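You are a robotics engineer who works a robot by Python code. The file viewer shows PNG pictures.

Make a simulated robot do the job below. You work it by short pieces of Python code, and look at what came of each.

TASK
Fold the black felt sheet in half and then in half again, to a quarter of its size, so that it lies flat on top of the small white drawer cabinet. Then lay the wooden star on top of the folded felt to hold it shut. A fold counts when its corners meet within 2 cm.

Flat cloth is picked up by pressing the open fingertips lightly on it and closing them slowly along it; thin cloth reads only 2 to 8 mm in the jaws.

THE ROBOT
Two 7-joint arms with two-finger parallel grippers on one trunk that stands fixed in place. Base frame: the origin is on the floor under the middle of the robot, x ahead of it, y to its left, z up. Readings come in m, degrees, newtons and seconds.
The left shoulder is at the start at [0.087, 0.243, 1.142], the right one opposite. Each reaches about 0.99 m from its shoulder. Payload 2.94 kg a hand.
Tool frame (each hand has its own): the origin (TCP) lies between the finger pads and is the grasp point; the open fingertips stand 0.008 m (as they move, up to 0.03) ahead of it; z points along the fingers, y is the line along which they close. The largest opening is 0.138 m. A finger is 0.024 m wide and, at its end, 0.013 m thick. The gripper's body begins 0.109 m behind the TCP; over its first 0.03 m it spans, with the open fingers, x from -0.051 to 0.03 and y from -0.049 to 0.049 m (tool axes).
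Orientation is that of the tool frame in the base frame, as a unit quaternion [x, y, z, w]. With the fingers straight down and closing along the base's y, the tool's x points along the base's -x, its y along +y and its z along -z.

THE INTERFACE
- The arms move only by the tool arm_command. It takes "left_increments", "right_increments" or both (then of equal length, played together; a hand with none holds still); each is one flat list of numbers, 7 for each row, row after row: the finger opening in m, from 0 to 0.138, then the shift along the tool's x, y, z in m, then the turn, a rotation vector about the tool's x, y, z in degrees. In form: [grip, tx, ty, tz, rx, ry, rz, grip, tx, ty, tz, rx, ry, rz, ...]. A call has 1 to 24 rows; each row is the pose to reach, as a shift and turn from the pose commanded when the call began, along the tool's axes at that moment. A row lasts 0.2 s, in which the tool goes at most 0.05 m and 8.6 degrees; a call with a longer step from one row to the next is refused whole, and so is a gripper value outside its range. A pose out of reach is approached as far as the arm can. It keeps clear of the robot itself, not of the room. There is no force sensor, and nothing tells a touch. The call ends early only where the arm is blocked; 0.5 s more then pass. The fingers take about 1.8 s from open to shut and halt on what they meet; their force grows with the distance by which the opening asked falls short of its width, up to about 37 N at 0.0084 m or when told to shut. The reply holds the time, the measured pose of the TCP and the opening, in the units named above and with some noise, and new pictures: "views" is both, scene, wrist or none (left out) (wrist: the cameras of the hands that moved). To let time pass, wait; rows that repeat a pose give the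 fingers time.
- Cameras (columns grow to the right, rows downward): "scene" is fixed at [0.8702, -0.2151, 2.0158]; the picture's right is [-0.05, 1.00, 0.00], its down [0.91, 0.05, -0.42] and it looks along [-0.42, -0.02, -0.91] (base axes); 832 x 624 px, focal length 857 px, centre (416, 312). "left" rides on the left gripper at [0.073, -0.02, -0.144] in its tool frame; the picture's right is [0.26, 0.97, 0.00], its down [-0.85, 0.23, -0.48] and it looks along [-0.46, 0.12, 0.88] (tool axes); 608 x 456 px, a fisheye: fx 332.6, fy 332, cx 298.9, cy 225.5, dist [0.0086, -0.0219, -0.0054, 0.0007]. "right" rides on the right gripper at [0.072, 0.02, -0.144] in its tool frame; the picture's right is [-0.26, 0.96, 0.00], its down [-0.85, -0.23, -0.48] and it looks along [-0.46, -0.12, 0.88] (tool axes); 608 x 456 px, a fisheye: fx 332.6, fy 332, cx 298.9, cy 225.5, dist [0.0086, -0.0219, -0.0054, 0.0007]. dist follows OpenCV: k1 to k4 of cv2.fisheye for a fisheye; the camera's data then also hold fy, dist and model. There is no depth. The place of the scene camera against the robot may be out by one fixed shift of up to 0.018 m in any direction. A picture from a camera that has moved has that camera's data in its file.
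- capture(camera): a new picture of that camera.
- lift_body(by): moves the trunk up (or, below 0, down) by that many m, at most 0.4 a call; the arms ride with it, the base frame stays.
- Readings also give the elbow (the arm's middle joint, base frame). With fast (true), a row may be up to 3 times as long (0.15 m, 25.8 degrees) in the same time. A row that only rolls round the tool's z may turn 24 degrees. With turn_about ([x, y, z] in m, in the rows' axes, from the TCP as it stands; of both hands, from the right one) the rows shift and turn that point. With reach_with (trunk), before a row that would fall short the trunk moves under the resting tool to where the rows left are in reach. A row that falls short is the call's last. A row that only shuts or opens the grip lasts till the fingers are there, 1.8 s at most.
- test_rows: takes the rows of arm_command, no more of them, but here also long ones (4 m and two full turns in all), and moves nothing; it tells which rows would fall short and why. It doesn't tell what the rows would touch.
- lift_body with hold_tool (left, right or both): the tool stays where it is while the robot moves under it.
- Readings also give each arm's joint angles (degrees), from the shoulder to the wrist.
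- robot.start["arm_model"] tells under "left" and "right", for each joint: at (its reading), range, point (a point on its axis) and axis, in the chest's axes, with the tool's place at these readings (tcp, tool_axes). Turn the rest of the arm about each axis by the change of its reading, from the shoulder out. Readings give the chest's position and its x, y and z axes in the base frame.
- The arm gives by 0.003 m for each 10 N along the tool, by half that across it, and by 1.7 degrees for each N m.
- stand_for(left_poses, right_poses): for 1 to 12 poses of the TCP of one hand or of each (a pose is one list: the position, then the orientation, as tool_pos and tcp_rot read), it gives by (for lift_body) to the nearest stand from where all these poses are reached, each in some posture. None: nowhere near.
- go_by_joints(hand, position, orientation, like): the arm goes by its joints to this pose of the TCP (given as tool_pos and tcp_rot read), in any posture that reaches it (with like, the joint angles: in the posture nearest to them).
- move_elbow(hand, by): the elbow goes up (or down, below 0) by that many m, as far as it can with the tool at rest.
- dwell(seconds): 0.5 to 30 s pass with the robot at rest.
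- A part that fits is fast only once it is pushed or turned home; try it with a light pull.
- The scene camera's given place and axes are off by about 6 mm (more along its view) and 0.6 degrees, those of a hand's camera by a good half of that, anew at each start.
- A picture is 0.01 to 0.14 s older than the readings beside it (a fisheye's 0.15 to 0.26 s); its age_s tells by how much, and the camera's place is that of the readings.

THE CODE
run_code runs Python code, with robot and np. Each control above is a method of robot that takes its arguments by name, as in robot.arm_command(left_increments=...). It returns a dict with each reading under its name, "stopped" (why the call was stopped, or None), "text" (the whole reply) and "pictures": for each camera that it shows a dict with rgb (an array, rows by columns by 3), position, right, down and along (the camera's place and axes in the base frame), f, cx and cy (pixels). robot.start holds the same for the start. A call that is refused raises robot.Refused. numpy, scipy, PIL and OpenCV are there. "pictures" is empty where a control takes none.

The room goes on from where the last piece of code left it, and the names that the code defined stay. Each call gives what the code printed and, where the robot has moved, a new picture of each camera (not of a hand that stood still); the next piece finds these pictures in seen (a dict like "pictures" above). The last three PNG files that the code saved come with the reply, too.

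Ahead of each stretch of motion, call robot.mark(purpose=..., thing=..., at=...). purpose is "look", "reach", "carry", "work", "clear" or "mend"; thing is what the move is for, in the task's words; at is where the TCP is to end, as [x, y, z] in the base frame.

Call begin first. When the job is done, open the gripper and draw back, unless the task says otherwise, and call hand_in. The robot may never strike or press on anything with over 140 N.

Request:
begin()

```text
The code runs in /workdir/runs/start0.
clock: 0.0
left_tool_pos: [0.5076, -0.0438, 0.9522]
left_tcp_rot: [0.0, 1.0, 0.0, 0.0]
left_grip_width: 0.138
left_joint angles: [80.6, 24.7, -48.5, 111.6, 84.7, -115.0, 97.6]
left_elbow: [0.4543, 0.2796, 1.065]
right_tool_pos: [0.3608, -0.5215, 0.9601]
right_tcp_rot: [0.0, 1.0, 0.0, 0.001]
right_grip_width: 0.138
right_joint angles: [33.7, 135.1, -39.5, 132.3, 120.7, -60.5, 18.2]
right_elbow: [0.0383, -0.5297, 1.3749]
trunk travel left (down, up): [-0.3, 0.434]
chest position: [0.044, -0.0, 1.1281]
chest axes: [[0.9926, 0.0002, -0.1217], [-0.0002, 1.0, 0.0004], [0.1217, -0.0003, 0.9926]]
at 0 s; pictures: scene, right, left
```

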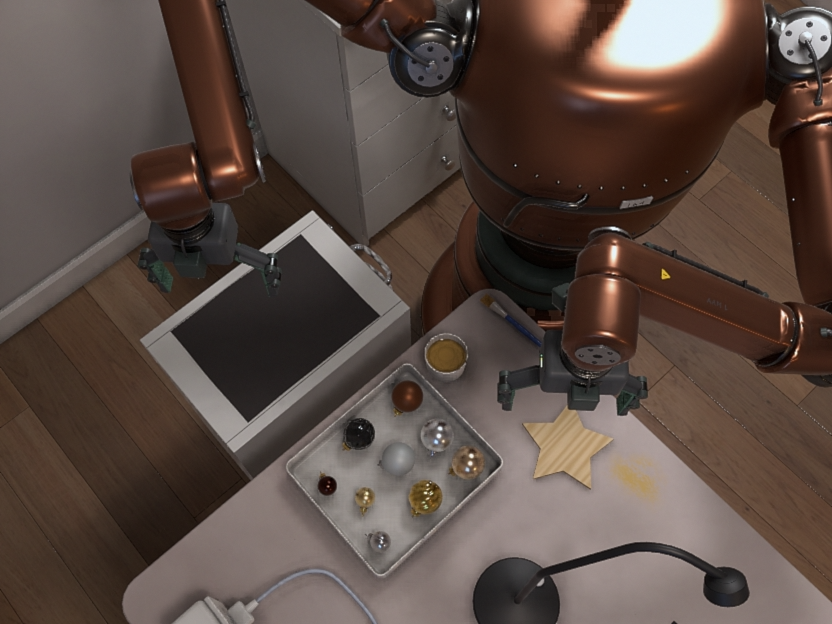

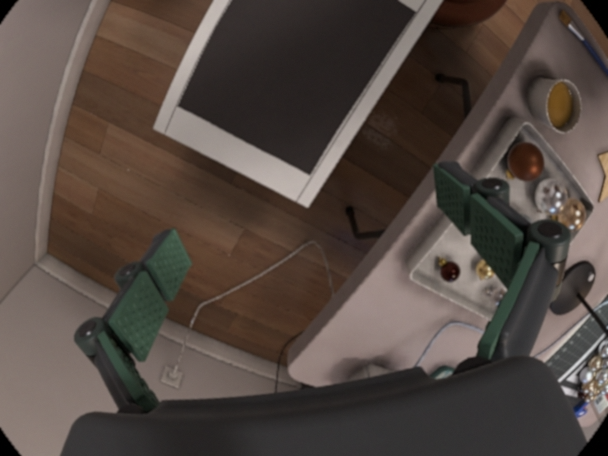

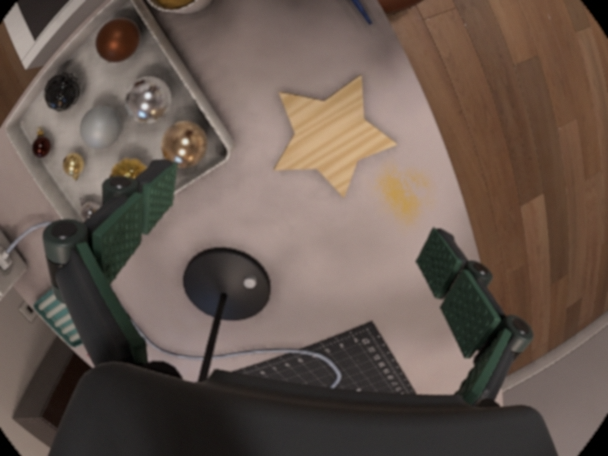

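```python
import numpy as np, cv2, json
from PIL import Image
S=robot.start
print(S.keys())
for k,p in S['pictures'].items():
    print(k,{a:(b if a!='rgb' else b.shape) for a,b in p.items()})
print(S['arm_model'])
print(S['text'])
P0=S['pictures']
def up(img,box,s,name):
    x0,y0,x1,y1=box
    im=cv2.resize(img[y0:y1,x0:x1],None,fx=s,fy=s,interpolation=cv2.INTER_CUBIC)
    Image.fromarray(im).save(name)
up(P0['scene']['rgb'],(120,190,440,490),3,'a.png')
up(P0['right']['rgb'],(120,0,480,240),3,'b.png')
up(P0['scene']['rgb'],(490,380,670,520),5,'c.png')
```

```text
dict_keys(['stopped', 'text', 'clock', 'left_tool_pos', 'left_tcp_rot', 'left_grip_width', 'left_joint angles', 'left_elbow', 'right_tool_pos', 'right_tcp_rot', 'right_grip_width', 'right_joint angles', 'right_elbow', 'trunk travel left (down, up)', 'chest position', 'chest axes', 'pictures', 'arm_model'])
scene {'position': array([ 0.8702, -0.2151,  2.0158]), 'right': array([-0.0534,  0.9986,  0.    ]), 'down': array([ 0.9067,  0.0485, -0.419 ]), 'along': array([-0.4184, -0.0224, -0.908 ]), 'f': 857.2, 'cx': 416.0, 'cy': 312.0, 'age_s': 0.09, 'rgb': (624, 832, 3)}
right {'position': array([ 0.2876, -0.5016,  1.104 ]), 'right': array([2.626e-01, 9.649e-01, 8.000e-04]), 'down': array([ 0.8486, -0.2313,  0.4758]), 'along': array([ 0.4592, -0.1243, -0.8795]), 'f': 332.6, 'cx': 298.9, 'cy': 225.5, 'fy': 332.0, 'dist': array([ 0.0086, -0.0219, -0.0054,  0.0007]), 'model': 'fisheye', 'age_s': 0.21, 'rgb': (456, 608, 3)}
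left {'position': array([ 0.4352, -0.0652,  1.0968]), 'right': array([-0.2635,  0.9646,  0.0012]), 'down': array([0.8485, 0.2312, 0.4761]), 'along': array([ 0.459 ,  0.1264, -0.8794]), 'f': 332.6, 'cx': 298.9, 'cy': 225.5, 'fy': 332.0, 'dist': array([ 0.0086, -0.0219, -0.0054,  0.0007]), 'model': 'fisheye', 'age_s': 0.179, 'rgb': (456, 608, 3)}
{'left': {'at': [80.61, 24.71, -48.47, 111.58, 84.68, -115.04, 97.58], 'range': [[-66.0, 170.0], [-23.0, 147.0], [-147.0, 147.0], [2.0, 144.0], [-164.0, 164.0], [-115.0, 115.0], [-172.0, 172.0]], 'point': [[0.0196, 0.1753, 0.0], [0.0412, 0.2439, 0.0175], [0.1511, 0.2633, 0.0045], [0.4139, 0.2801, -0.0135], [0.4264, 0.1754, 0.0326], [0.451, -0.0442, 0.1359], [0.4577, -0.0442, 0.0813]], 'axis': [[0.0001, -0.9554, -0.2952], [0.1629, -0.2912, 0.9427], [-0.9782, -0.1728, 0.1157], [-0.0363, -0.4059, -0.9132], [0.1695, 0.8981, -0.4059], [-0.984, 0.1311, -0.1208], [-0.1218, 0.0003, 0.9926]], 'slides': [False, False, False, False, False, False, False], 'tcp': [0.4823, -0.0443, -0.1192], 'tool_axes': [[-0.9926, -0.0007, -0.1218], [-0.0007, 1.0, -0.0004], [0.1218, -0.0003, -0.9926]]}, 'right': {'at': [33.66, 135.1, -39.46, 132.27, 120.7, -60.47, 18.19], 'range': [[-66.0, 170.0], [-23.0, 147.0], [-147.0, 147.0], [2.0, 144.0], [-164.0, 164.0], [-115.0, 115.0], [-172.0, 172.0]], 'point': [[0.0196, -0.1745, 0.0001], [0.0317, -0.2474, 0.0037], [0.0026, -0.3293, 0.0748], [-0.0353, -0.5296, 0.2425], [0.0764, -0.523, 0.2154], [0.3036, -0.5215, 0.1265], [0.3102, -0.5215, 0.0719]], 'axis': [[-0.0001, -0.9552, 0.2959], [-0.8322, -0.1639, -0.5296], [-0.2597, -0.7288, 0.6336], [0.1507, 0.6175, 0.772], [0.8805, 0.2712, -0.3888], [0.3095, -0.9501, 0.0382], [0.1216, -0.0003, -0.9926]], 'slides': [False, False, False, False, False, False, False], 'tcp': [0.3348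, -0.5216, -0.1286], 'tool_axes': [[-0.9926, 0.0003, -0.1216], [0.0004, 1.0, -0.0003], [0.1216, -0.0003, -0.9926]]}}
clock: 0.0
left_tool_pos: [0.5076, -0.0438, 0.9522]
left_tcp_rot: [0.0, 1.0, 0.0, 0.0]
left_grip_width: 0.138
left_joint angles: [80.6, 24.7, -48.5, 111.6, 84.7, -115.0, 97.6]
left_elbow: [0.4543, 0.2796, 1.065]
right_tool_pos: [0.3608, -0.5215, 0.9601]
right_tcp_rot: [0.0, 1.0, 0.0, 0.001]
right_grip_width: 0.138
right_joint angles: [33.7, 135.1, -39.5, 132.3, 120.7, -60.5, 18.2]
right_elbow: [0.0383, -0.5297, 1.3749]
trunk travel left (down, up): [-0.3, 0.434]
chest position: [0.044, -0.0, 1.1281]
chest axes: [[0.9926, 0.0002, -0.1217], [-0.0002, 1.0, 0.0004], [0.1217, -0.0003, 0.9926]]
at 0 s; pictures: a.png, b.png, c.png
```

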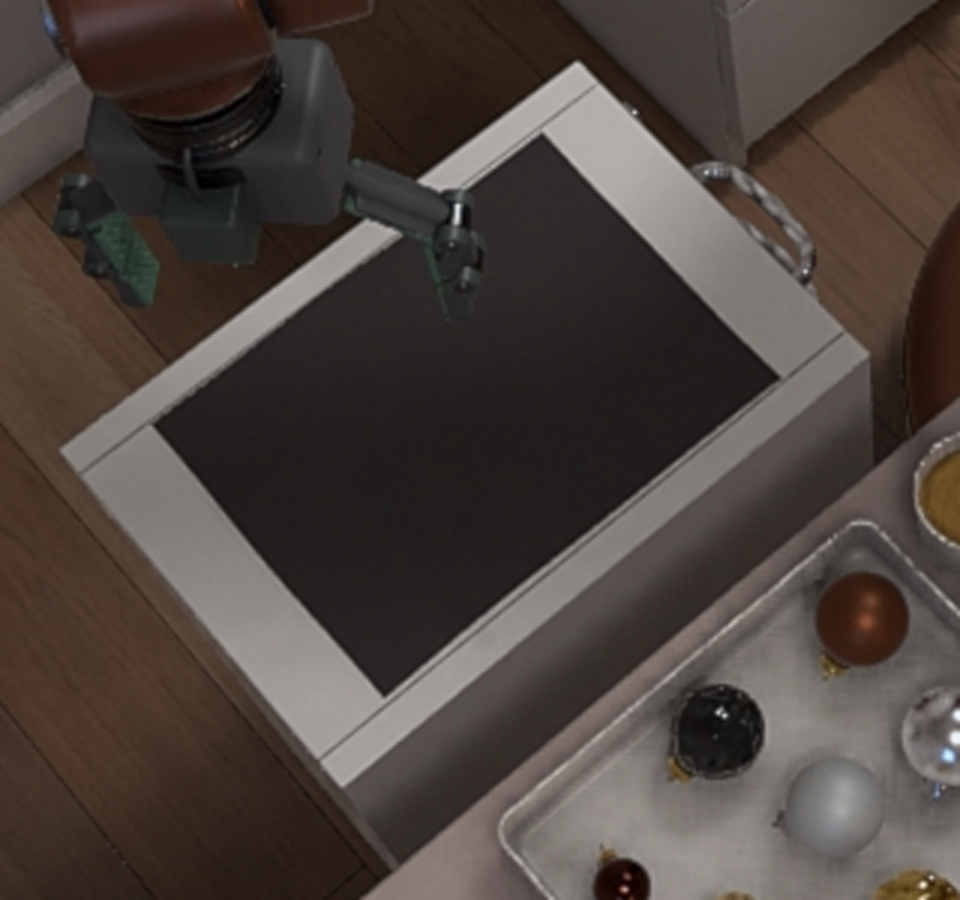

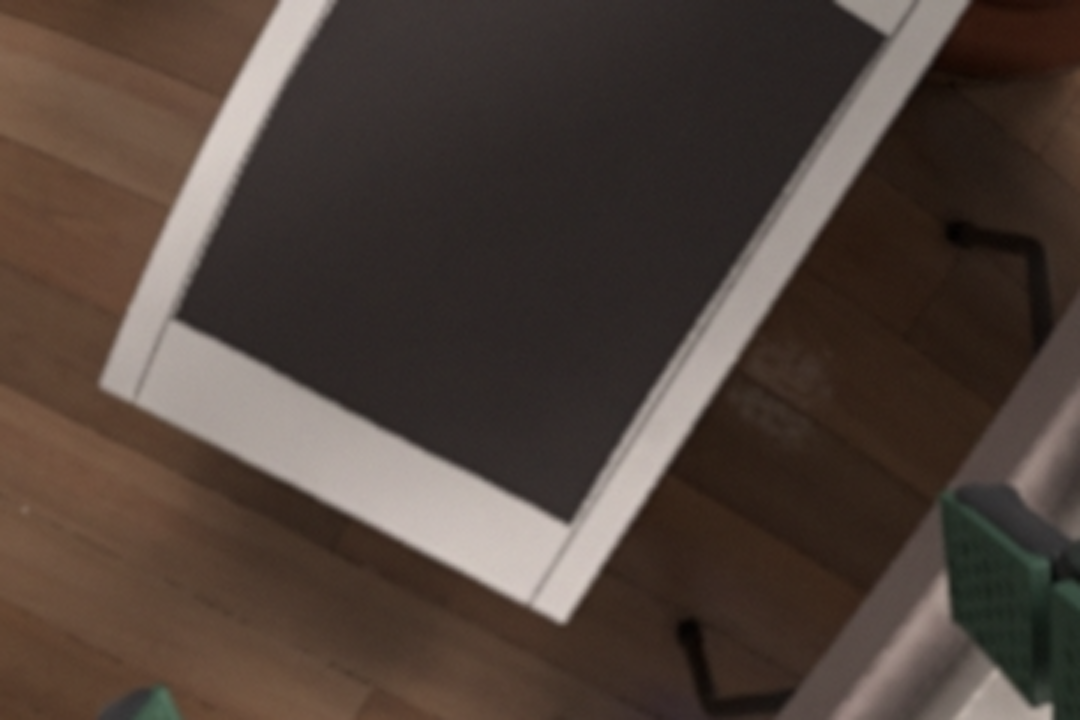

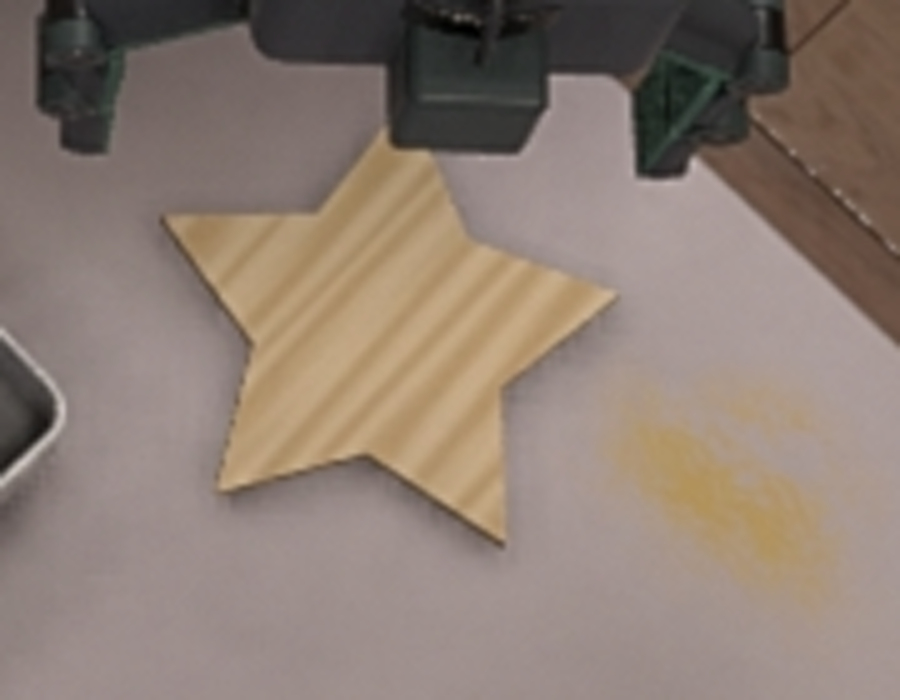

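```python
from scipy.spatial.transform import Rotation as R
def ray(c,u,v):
    if c.get('model')=='fisheye':
        K=np.array([[c['f'],0,c['cx']],[0,c['fy'],c['cy']],[0,0,1.]])
        xd=(u-c['cx'])/c['f']; yd=(v-c['cy'])/c['fy']; td=np.hypot(xd,yd)
        k=c['dist']; t=td
        for i in range(30):
            t=t-(t*(1+k[0]*t**2+k[1]*t**4+k[2]*t**6+k[3]*t**8)-td)/(1+3*k[0]*t**2+5*k[1]*t**4+7*k[2]*t**6+9*k[3]*t**8)
        d=np.array([np.sin(t)*xd/td,np.sin(t)*yd/td,np.cos(t)])
    else:
        d=np.array([(u-c['cx'])/c['f'],(v-c['cy'])/c['f'],1.])
    d=d[0]*np.array(c['right'])+d[1]*np.array(c['down'])+d[2]*np.array(c['along'])
    return np.array(c['position'],float),d/np.linalg.norm(d)
def proj(c,p):
    q=np.array(p)-c['position']; x,y,z=q@c['right'],q@c['down'],q@c['along']
    if c.get('model')=='fisheye':
        r=np.hypot(x,y); t=np.arctan2(r,z); k=c['dist']
        td=t*(1+k[0]*t**2+k[1]*t**4+k[2]*t**6+k[3]*t**8)
        return np.array([c['cx']+c['f']*td*x/r,c['cy']+c['fy']*td*y/r])
    return np.array([c['cx']+c['f']*x/z,c['cy']+c['f']*y/z])
def onz(c,u,v,z):
    o,d=ray(c,u,v); return o+d*(z-o[2])/d[2]
def tri(obs):
    A=np.zeros((3,3));b=np.zeros(3)
    rs=[ray(*o) for o in obs]
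    for o,d in rs:
        M=np.eye(3)-np.outer(d,d);A+=M;b+=M@o
    p=np.linalg.solve(A,b)
    return p,[np.linalg.norm(np.cross(p-o,d)) for o,d in rs]
np.set_printoptions(precision=4,suppress=True,linewidth=160)
def U(box,s,x,y): return (box[0]+(x+.5)/s-.5, box[1]+(y+.5)/s-.5)
A=lambda x,y:U((120,190),3,x,y); B=lambda x,y:U((120,0),3,x,y); C=lambda x,y:U((490,380),5,x,y)
sc,rc,lc=P0['scene'],P0['right'],P0['left']
for n,a,b in [('cab far R',(61,452),(99,384)),('cab far L',(341,788),(565,625)),('felt far R',(152,425),(173,318)),('felt far L',(385,696),(569,525)),('felt near L',(781,378),(889,37))]:
    print(n,tri([(sc,*A(*a)),(rc,*B(*b))]))
for n,a,b in [('s1',(161,215),(279,92)),('s2',(620,294),(397,144)),('s3',(505,545),(344,195)),('s4',(219,491),(275,169))]:
    print(n,tri([(sc,*C(*a)),(lc,*b)]))
for n,a,b,c in [('red',(327,485),(450,271),(41,146)),('brown',(407,396),(525,161),(118,40)),('silver',(437,434),(552,197),(148,99))]:
    print(n,tri([(sc,*a),(lc,*c)]),tri([(sc,*a),(rc,*b)]),tri([(rc,*b),(lc,*c)]))
up(lc['rgb'],(250,50,430,220),5,'a.png')
up(lc['rgb'],(0,0,250,250),4,'b.png')
up(rc['rgb'],(400,0,608,330),3,'c.png')
```

```text
cab far R (array([ 0.3135, -0.7309,  0.6373]), [np.float64(0.0038016351789241613), np.float64(0.003801635178924175)])
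cab far L (array([ 0.5051, -0.5413,  0.6346]), [np.float64(0.004786227923378732), np.float64(0.004786227923378757)])
felt far R (array([ 0.2957, -0.6798,  0.6407]), [np.float64(0.0036194588718263896), np.float64(0.0036194588718263076)])
felt far L (array([ 0.4519, -0.5249,  0.6345]), [np.float64(0.0054582884518959394), np.float64(0.005458288451895975)])
felt near L (array([ 0.2456, -0.3162,  0.627 ]), [np.float64(0.005459436200151519), np.float64(0.005459436200151599)])
s1 (array([ 0.4702, -0.0756,  0.7659]), [np.float64(0.0003413657974329141), np.float64(0.0003413657974330229)])
s2 (array([0.4874, 0.0599, 0.7623]), [np.float64(0.0028981764937745296), np.float64(0.0028981764937746545)])
s3 (array([0.5629, 0.025 , 0.7542]), [np.float64(0.0022204528091233993), np.float64(0.002220452809123293)])
s4 (array([ 0.552 , -0.0586,  0.7591]), [np.float64(0.0007749157895302165), np.float64(0.0007749157895302217)])
red (array([ 0.5817, -0.3609,  0.7684]), [np.float64(0.0005199657219302649), np.float64(0.0005199657219299964)]) (array([ 0.583 , -0.3658,  0.7671]), [np.float64(0.0048214799727287596), np.float64(0.004821479972728667)]) (array([ 0.5871, -0.368 ,  0.7618]), [np.float64(0.0020743670144040653), np.float64(0.002074367014404334)])
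brown (array([ 0.4433, -0.2507,  0.7795]), [np.float64(0.0018814239273268725), np.float64(0.0018814239273269157)]) (array([ 0.4433, -0.2555,  0.7737]), [np.float64(0.005068064135535281), np.float64(0.005068064135535325)]) (array([ 0.4467, -0.2562,  0.769 ]), [np.float64(0.0017095642479904585), np.float64(0.0017095642479904802)])
silver (array([ 0.5004, -0.2027,  0.7819]), [np.float64(0.001245138700731309), np.float64(0.001245138700731284)]) (array([ 0.502 , -0.2072,  0.7782]), [np.float64(0.004931834882209323), np.float64(0.004931834882209418)]) (array([ 0.5055, -0.2068,  0.7728]), [np.float64(0.002463806926305189), np.float64(0.0024638069263052103)])
at 0 s; pictures: a.png, b.png, c.png
```

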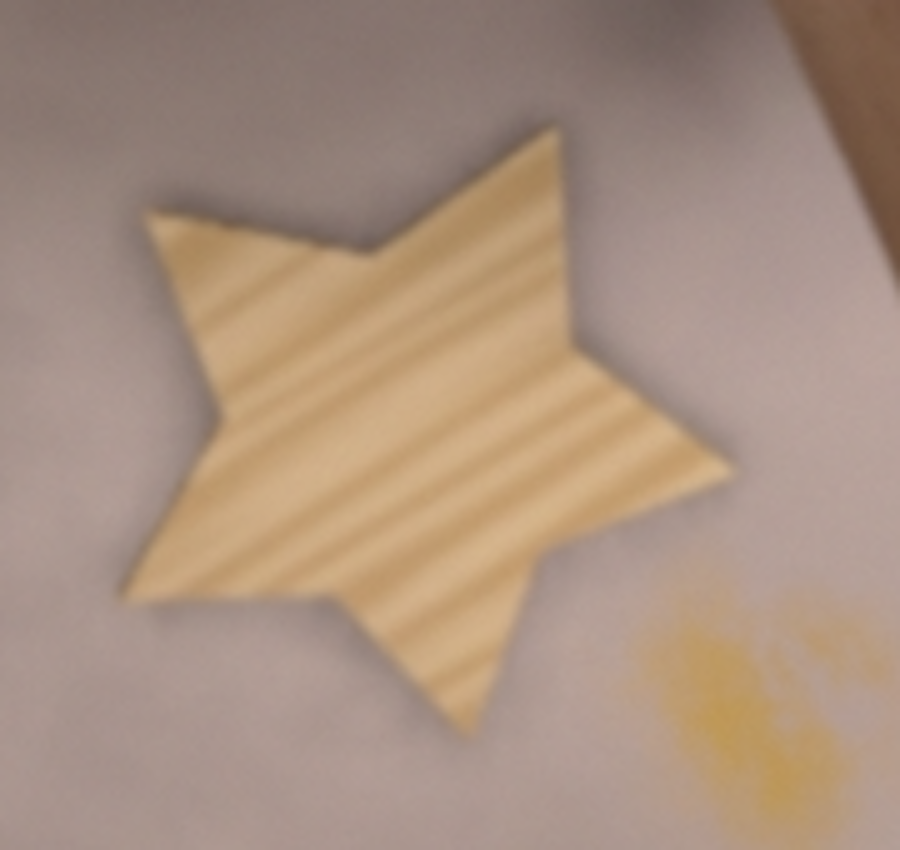

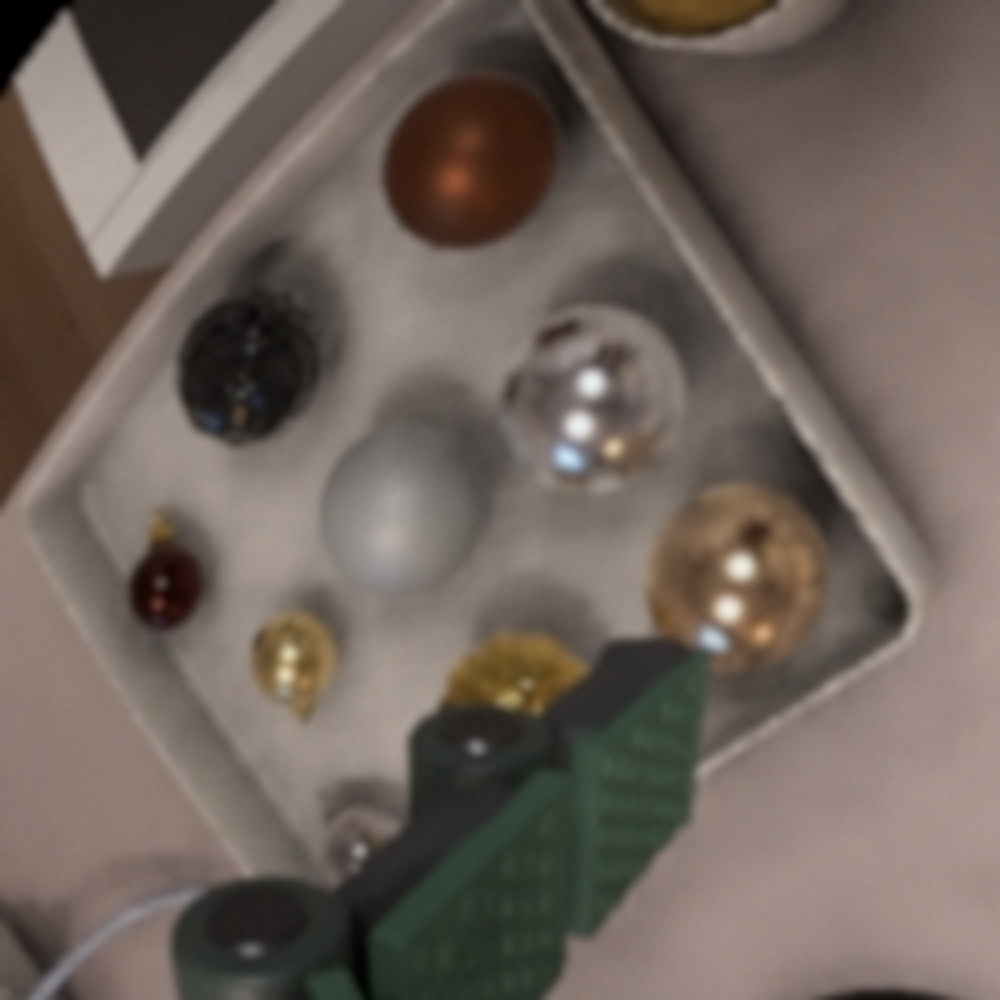

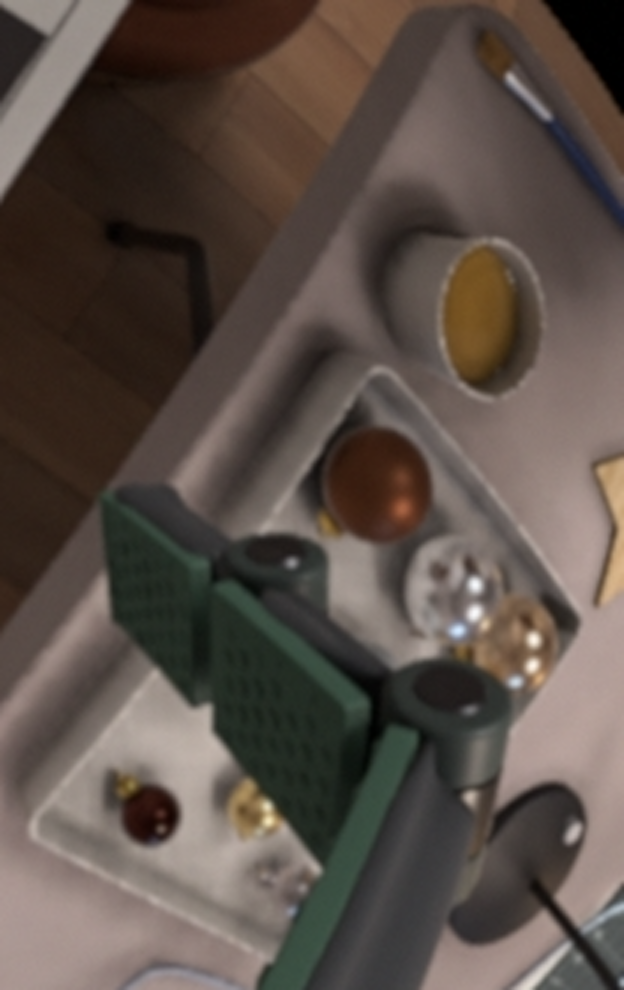

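```python
from scipy.optimize import least_squares
z=0.632
for n,a in [('cab far R',(61,452)),('cab far L',(341,788)),('cab near L',(869,353)),('cab near R',(579,60)),('felt far R',(152,425)),('felt far L',(385,696)),('felt near L',(781,378)),('felt near R',(543,133))]:
    print(n,onz(sc,*A(*a),z))
print('wall',onz(sc,0,342,0),onz(sc,140,247,0),onz(rc,47,255,0),onz(rc,100,30,0),onz(rc,280,368,0))
print('table edge',onz(sc,246,482,.745),onz(sc,412,345,.745),onz(sc,485,289,.745))
print('tall cab',onz(sc,368,243,0),onz(sc,460,172,0),onz(sc,268,155,0))
# finger tips in tool frame
def toolcam(c,pos,q):
    Rt=R.from_quat(q).as_matrix(); d=dict(c)
    d['position']=Rt.T@(np.array(c['position'])-pos)
    for k in('right','down','along'): d[k]=Rt.T@np.array(c[k])
    return d
rt=toolcam(rc,np.array(S['right_tool_pos']),S['right_tcp_rot'])
print({k:rt[k] for k in('position','right','down','along')})
im=cv2.resize(rc['rgb'],None,fx=2,fy=2,interpolation=cv2.INTER_CUBIC)
for sx in(-.012,.012):
    for sy in(-.069,.069):
        p=proj(rt,[sx,sy,.008]); cv2.circle(im,tuple(int(round(v)) for v in p*2+.5),3,(255,0,0),-1)
Image.fromarray(im).save('a.png')
# pose helpers
e1=np.array([.703,-.711,0]);e1/=np.linalg.norm(e1);e2=np.array([-e1[1],e1[0],0]);ez=np.array([0,0,1.])
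def ori(ydir,lean_dir=None,lean=0):
    y=np.array(ydir,float);y/=np.linalg.norm(y);zz=-ez;x=np.cross(y,zz)
    Rm=R.from_matrix(np.c_[x,y,zz])
    if lean: Rm=R.from_rotvec(np.cross(ez,lean_dir)*np.radians(lean))*Rm
    return Rm
def rows_from(p0,R0,poses):
    out=[]
    for g,p,Rm in poses:
        out+=[float(g)]+list(R0.inv().apply(np.array(p)-p0))+list(np.degrees((R0.inv()*Rm).as_rotvec()))
    return [float(v) for v in out]
p0=np.array(S['right_tool_pos']);R0=R.from_quat(S['right_tcp_rot'])
cen=np.array([.27,-.498,.632])
poses=[(.05,cen-e1*.125+ez*.10,ori(-e1)),(.05,cen-e1*.125+ez*.03,ori(-e1)),(.0,cen+ez*.15,ori(-e1,e1,20)),(.0,cen+e1*.12+ez*.04,ori(-e1,e1,45))]
r=robot.test_rows(right_increments=rows_from(p0,R0,poses));print(r['text'])
```

```text
cab far R [ 0.3129 -0.729   0.632 ]
cab far L [ 0.5038 -0.5371  0.632 ]
cab near L [ 0.224  -0.2616  0.632 ]
cab near R [ 0.0312 -0.4547  0.632 ]
felt far R [ 0.2931 -0.6789  0.632 ]
felt far L [ 0.4501 -0.52    0.632 ]
felt near L [ 0.2431 -0.3126  0.632 ]
felt near R [ 0.0848 -0.4715  0.632 ]
wall [ 0.082  -1.3191  0.    ] [-0.211  -1.0148  0.    ] [ 0.693  -1.9308  0.    ] [-0.0838 -1.131   0.    ] [ 1.6753 -0.9832  0.    ]
table edge [ 0.5779 -0.4854  0.745 ] [ 0.3432 -0.2497  0.745 ] [ 0.2367 -0.1348  0.745 ]
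tall cab [-0.2559 -0.4047  0.    ] [-0.4965 -0.1648  0.    ] [-0.5248 -0.7091  0.    ]
{'position': array([ 0.0729,  0.0199, -0.144 ]), 'right': array([-0.2626,  0.9649, -0.0003]), 'down': array([-0.8495, -0.2313, -0.4741]), 'along': array([-0.4574, -0.1243,  0.8804])}
right hand would fall short: row 1, 2, 3 (row 1: joint 2, 4 at its end (1 is at the shoulder); short by 0.22 m and 32.0 degrees; another posture of the arm reaches the last pose; with reach_with the robot looks for a place from which the rows are in reach)
at 0 s; pictures: scene, a.png
```

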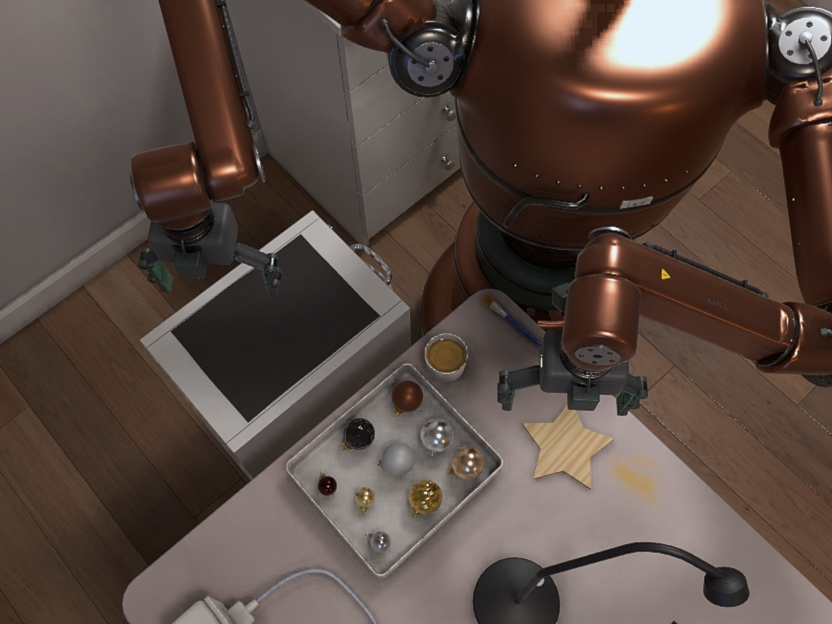

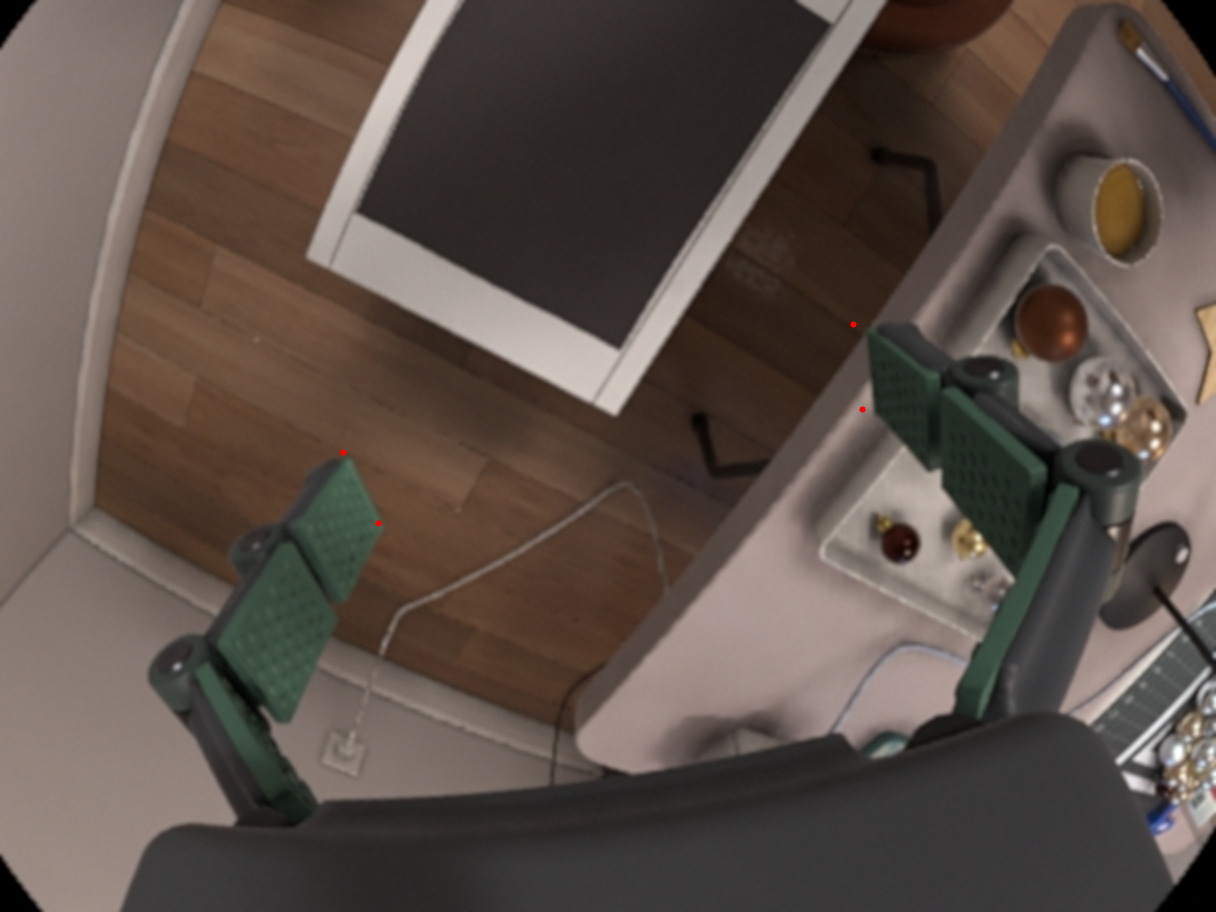

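```python
AM=S['arm_model']
def chest(rd): return np.array(rd['chest position']),np.array(rd['chest axes']).T
def fk(hand,q,ch,full=False):
    m=AM[hand];Rm=np.eye(3);t=np.zeros(3);pts=[]
    for i in range(7):
        a=np.array(m['axis'][i]);a=a/np.linalg.norm(a);p=np.array(m['point'][i])
        pts.append(Rm@p+t)
        Ri=R.from_rotvec(a*np.radians(q[i]-m['at'][i])).as_matrix()
        t=t+Rm@(p-Ri@p);Rm=Rm@Ri
    cp,cR=ch
    P=cp+cR@(Rm@np.array(m['tcp'])+t);O=cR@Rm@np.array(m['tool_axes']).T
    if full: return P,O,[cp+cR@p for p in pts]
    return P,O
ch0=chest(S)
for h in('left','right'):
    P,O,pts=fk(h,S[h+'_joint angles'],ch0,True);print(P,O,np.array(pts))
```

```text
[ 0.5079 -0.0444  0.9508] [[-1.0001 -0.0006 -0.0005]
 [-0.0005  1.     -0.0002]
 [ 0.0005 -0.0002 -1.0001]] [[ 0.0634  0.1753  1.1258]
 [ 0.087   0.2439  1.1406]
 [ 0.1945  0.2633  1.1143]
 [ 0.4531  0.2801  1.0643]
 [ 0.4711  0.1754  1.1085]
 [ 0.508  -0.0443  1.2078]
 [ 0.508  -0.0443  1.1528]]
[ 0.3605 -0.5214  0.9594] [[-1.0001  0.0002 -0.0008]
 [ 0.0002  1.      0.0001]
 [ 0.0008  0.0002 -1.0001]] [[ 0.0635 -0.1745  1.1257]
 [ 0.076  -0.2474  1.1278]
 [ 0.0557 -0.3293  1.2019]
 [ 0.0385 -0.5297  1.3728]
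 [ 0.146  -0.523   1.3323]
 [ 0.3607 -0.5214  1.2164]
 [ 0.3606 -0.5214  1.1614]]
at 0 s; pictures: none, as the robot has not moved
```

```python
def ik(hand,p,Rm,q0,ch,w=1e-5,elb=None):
    lo,hi=np.array(AM[hand]['range']).T
    M=Rm.as_matrix()
    def f(q):
        P,O,pts=fk(hand,q,ch,True)
        r=[P-p,0.2*R.from_matrix(M.T@O).as_rotvec(),w*(q-q0)]
        return np.concatenate(r)
    s=least_squares(f,np.clip(q0,lo+.1,hi-.1),bounds=(lo,hi),max_nfev=60)
    return s.x,np.linalg.norm(s.fun[:6])
def sols(hand,p,Rm,ch,n=14,seed=0):
    lo,hi=np.array(AM[hand]['range']).T;rng=np.random.default_rng(seed);out=[]
    for i in range(n):
        q0=rng.uniform(lo,hi)
        q,e=ik(hand,p,Rm,q0,ch,w=1e-6)
        if e<.002: out.append((min(np.min(q-lo),np.min(hi-q)),q,fk(hand,q,ch,True)[2][3]))
    out.sort(key=lambda t:-t[0]);return out
import time
t=time.time()
qr=np.array(S['right_joint angles'])
cands={'near grasp':(cen-e1*.135+ez*.03,ori(-e1)),'far end45':(cen+e1*.12+ez*.04,ori(-e1,e1,45)),
'far grasp':(cen+e1*.135+ez*.03,ori(-e1)),'near end40':(cen-e1*.12+ez*.04,ori(-e1,-e1,40))}
for dz in(0,.15):
  ch=(ch0[0]+ez*dz,ch0[1])
  for n,(p,Rm) in cands.items():
    q,e=ik('right',p,Rm,qr,ch);print(dz,n,'near-start',q.round(0),round(e,4),fk('right',q,ch,True)[2][3])
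    for m,q,el in sols('right',p,Rm,ch,8)[:3]: print('     ',round(m),q.round(0),el)
print(time.time()-t)
```

```text
0 near grasp near-start [  66.  102. -147.  144.   -1.  -38.   52.] 0.0084 [ 0.1265 -0.6126  1.1988]
      10 [ -41.   66.    9.  134. -126.   72.  161.] [-0.0989 -0.5795  1.0413]
      9 [ -41.   68.    8.  134. -126.   71.  163.] [-0.0923 -0.5843  1.0485]
      7 [  20.  103.  -71.  137. -132.   43. -163.] [ 0.1075 -0.6173  1.1851]
0 far end45 near-start [ 33.  76. -50.  65. 116. -99. -56.] 0.0 [ 0.2012 -0.5906  1.0401]
      15 [ 74.  34. 132.  65.  67. 100.  47.] [ 0.405  -0.4061  1.0236]
      9 [ 76.  38. 138.  65.  60.  96.  49.] [ 0.405  -0.4186  1.0438]
      6 [  66.   31.  125.   41.  -96. -109. -111.] [ 0.3878 -0.403   0.9797]
0 far grasp near-start [ 18. 101. -57. 115.  79. -43. -17.] 0.0 [ 0.1136 -0.6182  1.1742]
      40 [ 32. 100. -73.  93. -77.  41. 132.] [ 0.1292 -0.6165  1.1735]
      38 [-10.  85. -13.  91. -95.  62. 134.] [ 0.0616 -0.6219  1.0862]
      21 [  82.   15.  126.   92.  -73.  -73. -143.] [ 0.4449 -0.2748  1.0308]
0 near end40 near-start [-12.  77. -80. 142. -37. -94.  49.] 0.0 [ 0.0077 -0.6047  1.0194]
      0 [ -55.  -23.   25.  144. -161.   47.   88.] [-0.207  -0.0826  0.9129]
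      0 [ -56.  -19.   23.  144. -164.   48.   93.] [-0.2199 -0.1007  0.9155]
0.15 near grasp near-start [-11.  76. -59. 126.  16. -50.  24.] 0.0 [ 0.0185 -0.6046  1.1647]
      15 [  47.   79. -132.  122.   -8.  -37.   72.] [ 0.2034 -0.5948  1.2126]
      13 [  40.   80. -104.  118. -151.   38. -144.] [ 0.1933 -0.5977  1.2091]
      13 [ -27.   59.  -15.  114. -139.   60.  159.] [-0.0712 -0.5593  1.1106]
0.15 far end45 near-start [ 39.  47. -42.  20.  91. -99. -77.] 0.0088 [ 0.2814 -0.4809  1.0666]
0.15 far grasp near-start [ 19.  81. -65.  96.  68. -39. -16.] 0.0 [ 0.1368 -0.6091  1.1954]
      46 [  -1.   64.  -16.   73. -111.   61.  126.] [ 0.0674 -0.5798  1.0987]
      21 [  65.   11.  126.   74.  -61.  -66. -133.] [ 0.3933 -0.284   1.0748]
      20 [  59.   79. -127.   77.  -43.   16.  111.] [ 0.239  -0.5851  1.2447]
0.15 near end40 near-start [ -3.  63. -86. 116. -34. -85.  58.] 0.0 [ 0.0261 -0.5687  1.0828]
      1 [  18.   64.  -92.  125.  163.   92. -127.] [ 0.1307 -0.5678  1.0879]
      0 [ -46.  -21.   24.  117. -164.   28.   85.] [-0.1823 -0.1046  1.0239]
10.871262788772583
at 0 s; pictures: none, as the robot has not moved
```

```python
cen=np.array([.268,-.497,.632])
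def pz(p,Rm): return [float(v) for v in list(p)+list(Rm.as_quat())]
X=[(.05,cen+e1*.135+ez*.10,ori(-e1)),(.05,cen+e1*.135+ez*.03,ori(-e1)),(.0,cen+e1*.08+ez*.12,ori(-e1,-e1,5)),(.0,cen+ez*.15,ori(-e1,-e1,20)),(.0,cen-e1*.07+ez*.11,ori(-e1,-e1,35)),(.0,cen-e1*.12+ez*.04,ori(-e1,-e1,45)),(.04,cen-e1*.17+ez*.09,ori(-e1,-e1,45))]
print(robot.test_rows(right_increments=rows_from(p0,R0,X))['text'])
print(robot.stand_for(right_poses=[pz(p,r) for g,p,r in X])['text'])
Y=[(.1,np.array([.33,-.5,.8]),ori(-e1+np.array([0,1.,0]))),(.05,cen-e1*.135+ez*.07,ori(-e1)),(.05,cen-e1*.135+ez*.03,ori(-e1)),(.0,cen-e1*.08+ez*.12,ori(-e1,e1,5)),(.0,cen+ez*.15,ori(-e1,e1,20)),(.0,cen+e1*.07+ez*.11,ori(-e1,e1,35)),(.0,cen+e1*.12+ez*.04,ori(-e1,e1,45)),(.04,cen+e1*.17+ez*.09,ori(-e1,e1,45))]
print(robot.test_rows(right_increments=rows_from(p0,R0,Y))['text'])
print(robot.stand_for(right_poses=[pz(p,r) for g,p,r in Y])['text'])
```

```text
right hand would fall short: row 5, 6, 7 (row 5: joint 2, 4 at its end (1 is at the shoulder); short by 0.08 m and 15.0 degrees; another posture of the arm reaches the last pose; with reach_with the robot looks for a place from which the rows are in reach)
by: 0.1
right hand would fall short: row 3, 6, 7, 8 (row 3: joint 1, 4 at its end (1 is at the shoulder); short by 0.025 m and 0.0 degrees; another posture of the arm reaches the last pose; with reach_with the robot looks for a place from which the rows are in reach)
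by: None
at 0 s; pictures: scene
```

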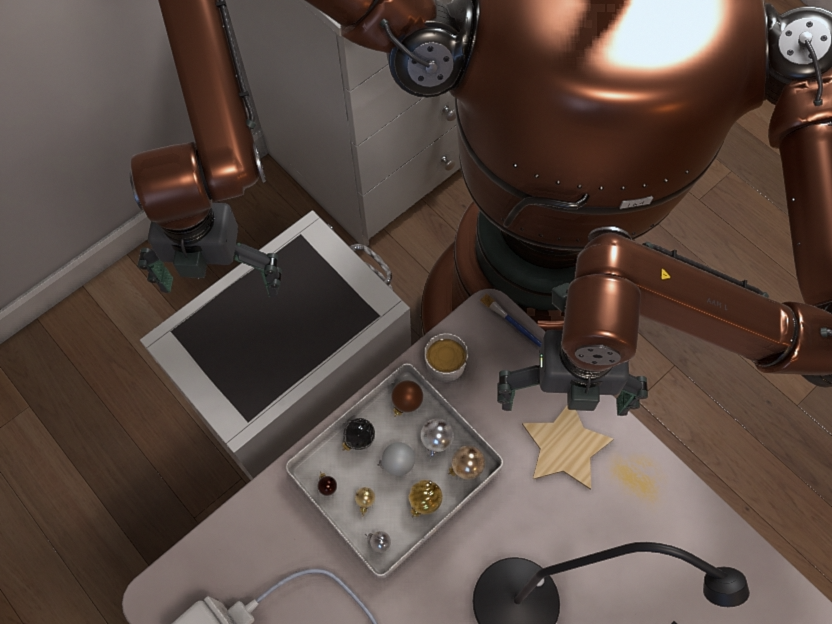

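```python
X=[(.05,cen+e1*.135+ez*.10,ori(-e1)),(.05,cen+e1*.135+ez*.03,ori(-e1)),(.0,cen+e1*.08+ez*.12,ori(-e1,-e1,5)),(.0,cen+ez*.145,ori(-e1,-e1,20)),(.0,cen-e1*.07+ez*.11,ori(-e1,-e1,35)),(.0,cen-e1*.12+ez*.04,ori(-e1,-e1,42)),(.04,cen-e1*.16+ez*.09,ori(-e1,-e1,35))]
Y=[(.1,np.array([.33,-.5,.8]),ori(-e1+np.array([0,1.,0]))),(.05,cen-e1*.135+ez*.07,ori(-e1)),(.05,cen-e1*.135+ez*.03,ori(-e1)),(.0,cen-e1*.08+ez*.12,ori(-e1,e1,5)),(.0,cen+ez*.145,ori(-e1,e1,20)),(.0,cen+e1*.07+ez*.11,ori(-e1,e1,35)),(.0,cen+e1*.12+ez*.04,ori(-e1,e1,42)),(.04,cen+e1*.16+ez*.09,ori(-e1,e1,35))]
for dz in(.05,.1,.15,.2,.25):
    for n,L in(('X',X),('Y',Y)):
        print(dz,n,robot.test_rows(right_increments=rows_from(p0,R0,[(g,p-ez*dz,r) for g,p,r in L]))['text'][:150])
```

```text
0.05 X right hand would fall short: row 5, 6, 7 (row 5: joint 1, 4 at its end (1 is at the shoulder); short by 0.049 m and 10.0 degrees; another posture of t
0.05 Y right hand would fall short: row 2, 3, 4, 6, 7, 8 (row 2: joint 1 at its end (1 is at the shoulder); short by 0.043 m and 4.0 degrees; another posture
0.1 X every row is in reach
0.1 Y every row is in reach
0.15 X every row is in reach
0.15 Y every row is in reach
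0.2 X every row is in reach
0.2 Y right hand would fall short: row 7, 8 (row 7: the arm is stretched; short by 0.022 m and 2.0 degrees; another posture of the arm reaches the last pose
0.25 X every row is in reach
0.25 Y right hand would fall short: row 7, 8 (row 7: the arm is stretched; short by 0.046 m and 4.0 degrees; the last pose is in reach with the trunk moved b
at 0 s; pictures: scene
```

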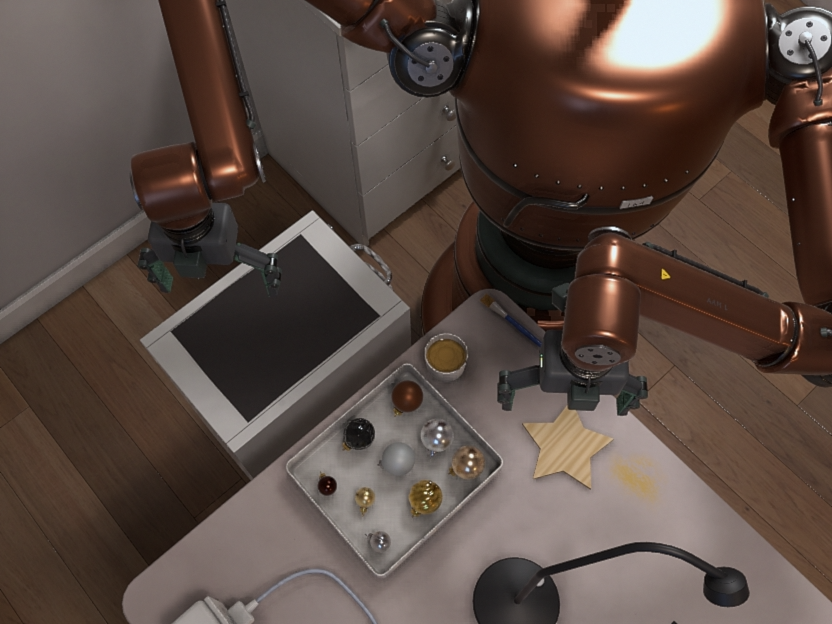

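```python
robot.mark(purpose='reach',thing='black felt sheet',at=[float(v) for v in cen+e1*.135+ez*.03])
r=robot.lift_body(by=0.15,hold_tool='right');print(r['text']);last=r
```

```text
clock: 2.9
left_tool_pos: [0.5091, -0.0449, 1.1003]
left_tcp_rot: [0.0, 1.0, 0.0, -0.001]
left_grip_width: 0.138
left_joint angles: [78.7, 24.7, -52.0, 105.5, 84.6, -110.8, 92.2]
left_elbow: [0.4247, 0.2822, 1.2381]
right_tool_pos: [0.3605, -0.5212, 0.9604]
right_tcp_rot: [0.0, 1.0, 0.001, 0.0]
right_grip_width: 0.138
right_joint angles: [17.4, 111.2, -41.2, 129.5, 91.6, -57.5, 33.6]
right_elbow: [0.0638, -0.6027, 1.4046]
trunk travel left (down, up): [-0.45, 0.284]
chest position: [0.0135, -0.0001, 1.2808]
chest axes: [[0.9994, 0.0, -0.0345], [0.0, 1.0, 0.0005], [0.0345, -0.0005, 0.9994]]
at 3 s; pictures: scene, left
```

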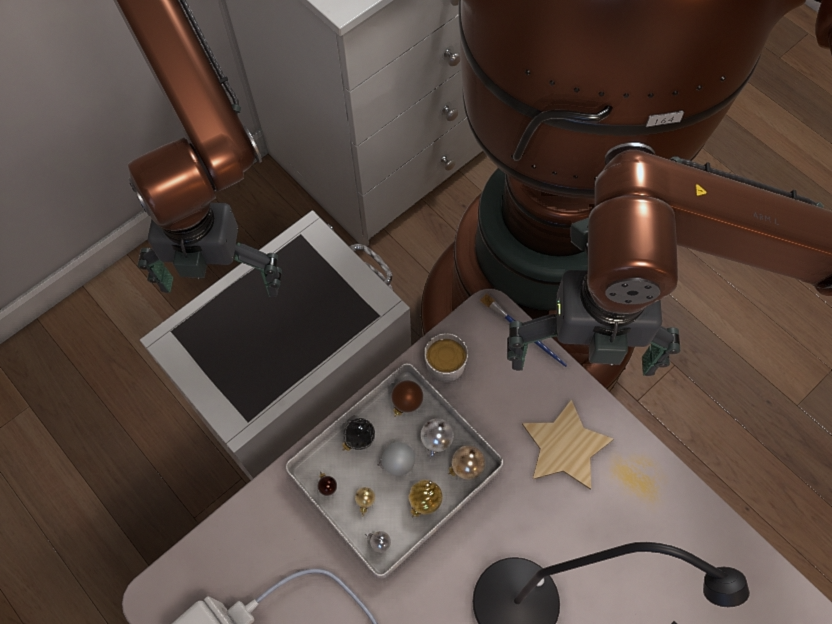

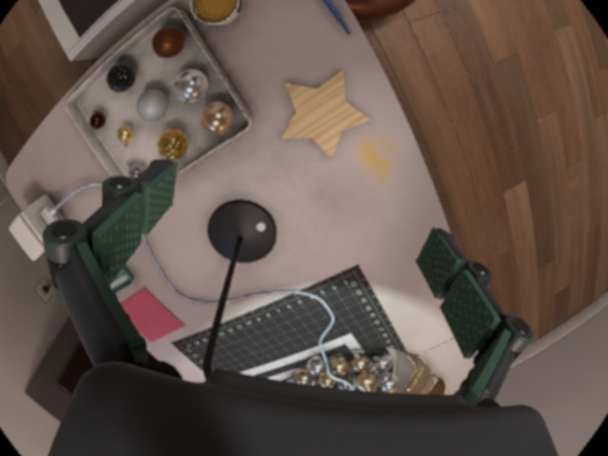

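```python
from scipy.spatial.transform import Slerp
P1=dict(seen)
CMD={h:[np.array(last[h+'_tool_pos']),R.from_quat(last[h+'_tcp_rot']),0.138] for h in('left','right')}
def line(a,b,n=None,vmax=.04,wmax=7.,ease=True):
    (g0,pa,Ra),(g1,pb,Rb)=a,b
    d=np.linalg.norm(np.array(pb)-pa);w=np.degrees((Ra.inv()*Rb).magnitude())
    if n is None: n=max(1,int(np.ceil(max(d/vmax,w/wmax)*(1.2 if ease else 1))))
    sl=Slerp([0,1],R.concatenate([Ra,Rb]));out=[]
    for i in range(1,n+1):
        t=i/n
        if ease: t=0.6*t+0.4*(3*t*t-2*t**3)
        t=min(1,max(0,t))
        out.append((g0+(g1-g0)*t,np.array(pa)+(np.array(pb)-pa)*t,sl(t)))
    return out
def cur(h): return (CMD[h][2],CMD[h][0].copy(),CMD[h][1])
LOG=[]
def play(right=None,left=None,views=None,test=False,quiet=False,**kw):
    global last
    args={}
    for h,L in(('right',right),('left',left)):
        if L: args[h+'_increments']=rows_from(CMD[h][0],CMD[h][1],[(min(.138,max(0,g)),p,r) for g,p,r in L])
    if test: return robot.test_rows(**args)['text']
    if views: args['views']=views
    r=robot.arm_command(**args,**kw);last=r
    for h,L in(('right',right),('left',left)):
        if L:
            g,p,Rm=L[-1];CMD[h]=[np.array(p),Rm,g]
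            mp=np.array(r[h+'_tool_pos']);mr=R.from_quat(r[h+'_tcp_rot'])
            LOG.append((h,r['clock'],np.array(p),mp,g,r[h+'_grip_width']))
            if not quiet: print(h,'t',r['clock'],'pos',mp,'err mm',((mp-p)*1000).round(1),'rot err',np.degrees((mr*Rm.inv()).as_rotvec()).round(2),'grip',r[h+'_grip_width'],'q',r[h+'_joint angles'])
    if r['stopped']: print('STOPPED',r['stopped'],r['text'])
    return r
print(play(right=[(g,p,r) for g,p,r in X],test=True))
tgt=(.06,cen+e1*.135+ez*.16,ori(-e1))
L=line(cur('right'),tgt);print(len(L))
r=play(right=L)
```

```text
every row is in reach
8
right t 5.1 pos [ 0.3644 -0.5953  0.7942] err mm [ 1.5 -2.3  2.2] rot err [-0.13  0.32 -0.26] grip 0.0598 q [12.1, 91.4, -49.7, 108.3, 77.1, -51.9, -18.9]
at 5 s; pictures: scene, right
```

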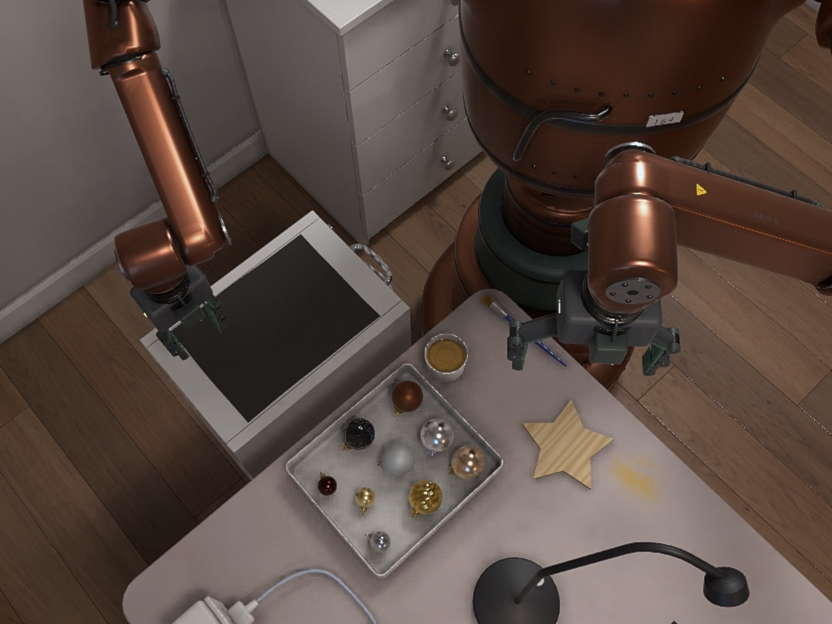

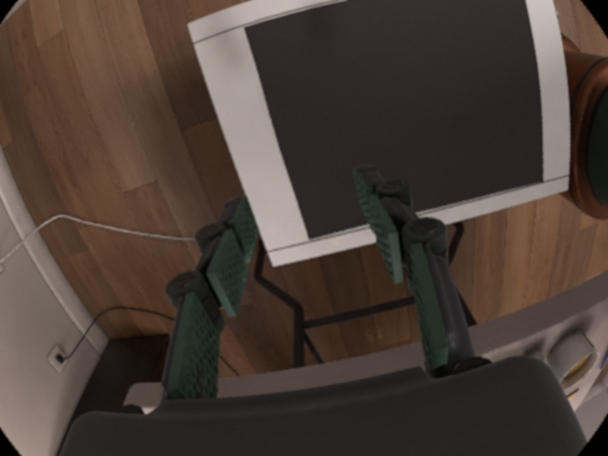

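```python
P2=dict(seen)
r=robot.capture(camera='right');print(r['text']);P2b=r['pictures']
print(P2['right']['position'],P2b['right']['position'])
from scipy.ndimage import map_coordinates,gaussian_filter
im=cv2.resize(P2b['right']['rgb'],None,fx=2,fy=2,interpolation=cv2.INTER_CUBIC)
im=(255*(im/255.)**.7).astype(np.uint8)
Image.fromarray(im).save('a.png')
```

```text
taken
[ 0.2979 -0.631   0.9375] [ 0.2979 -0.631   0.9375]
at 5 s; pictures: a.png
```

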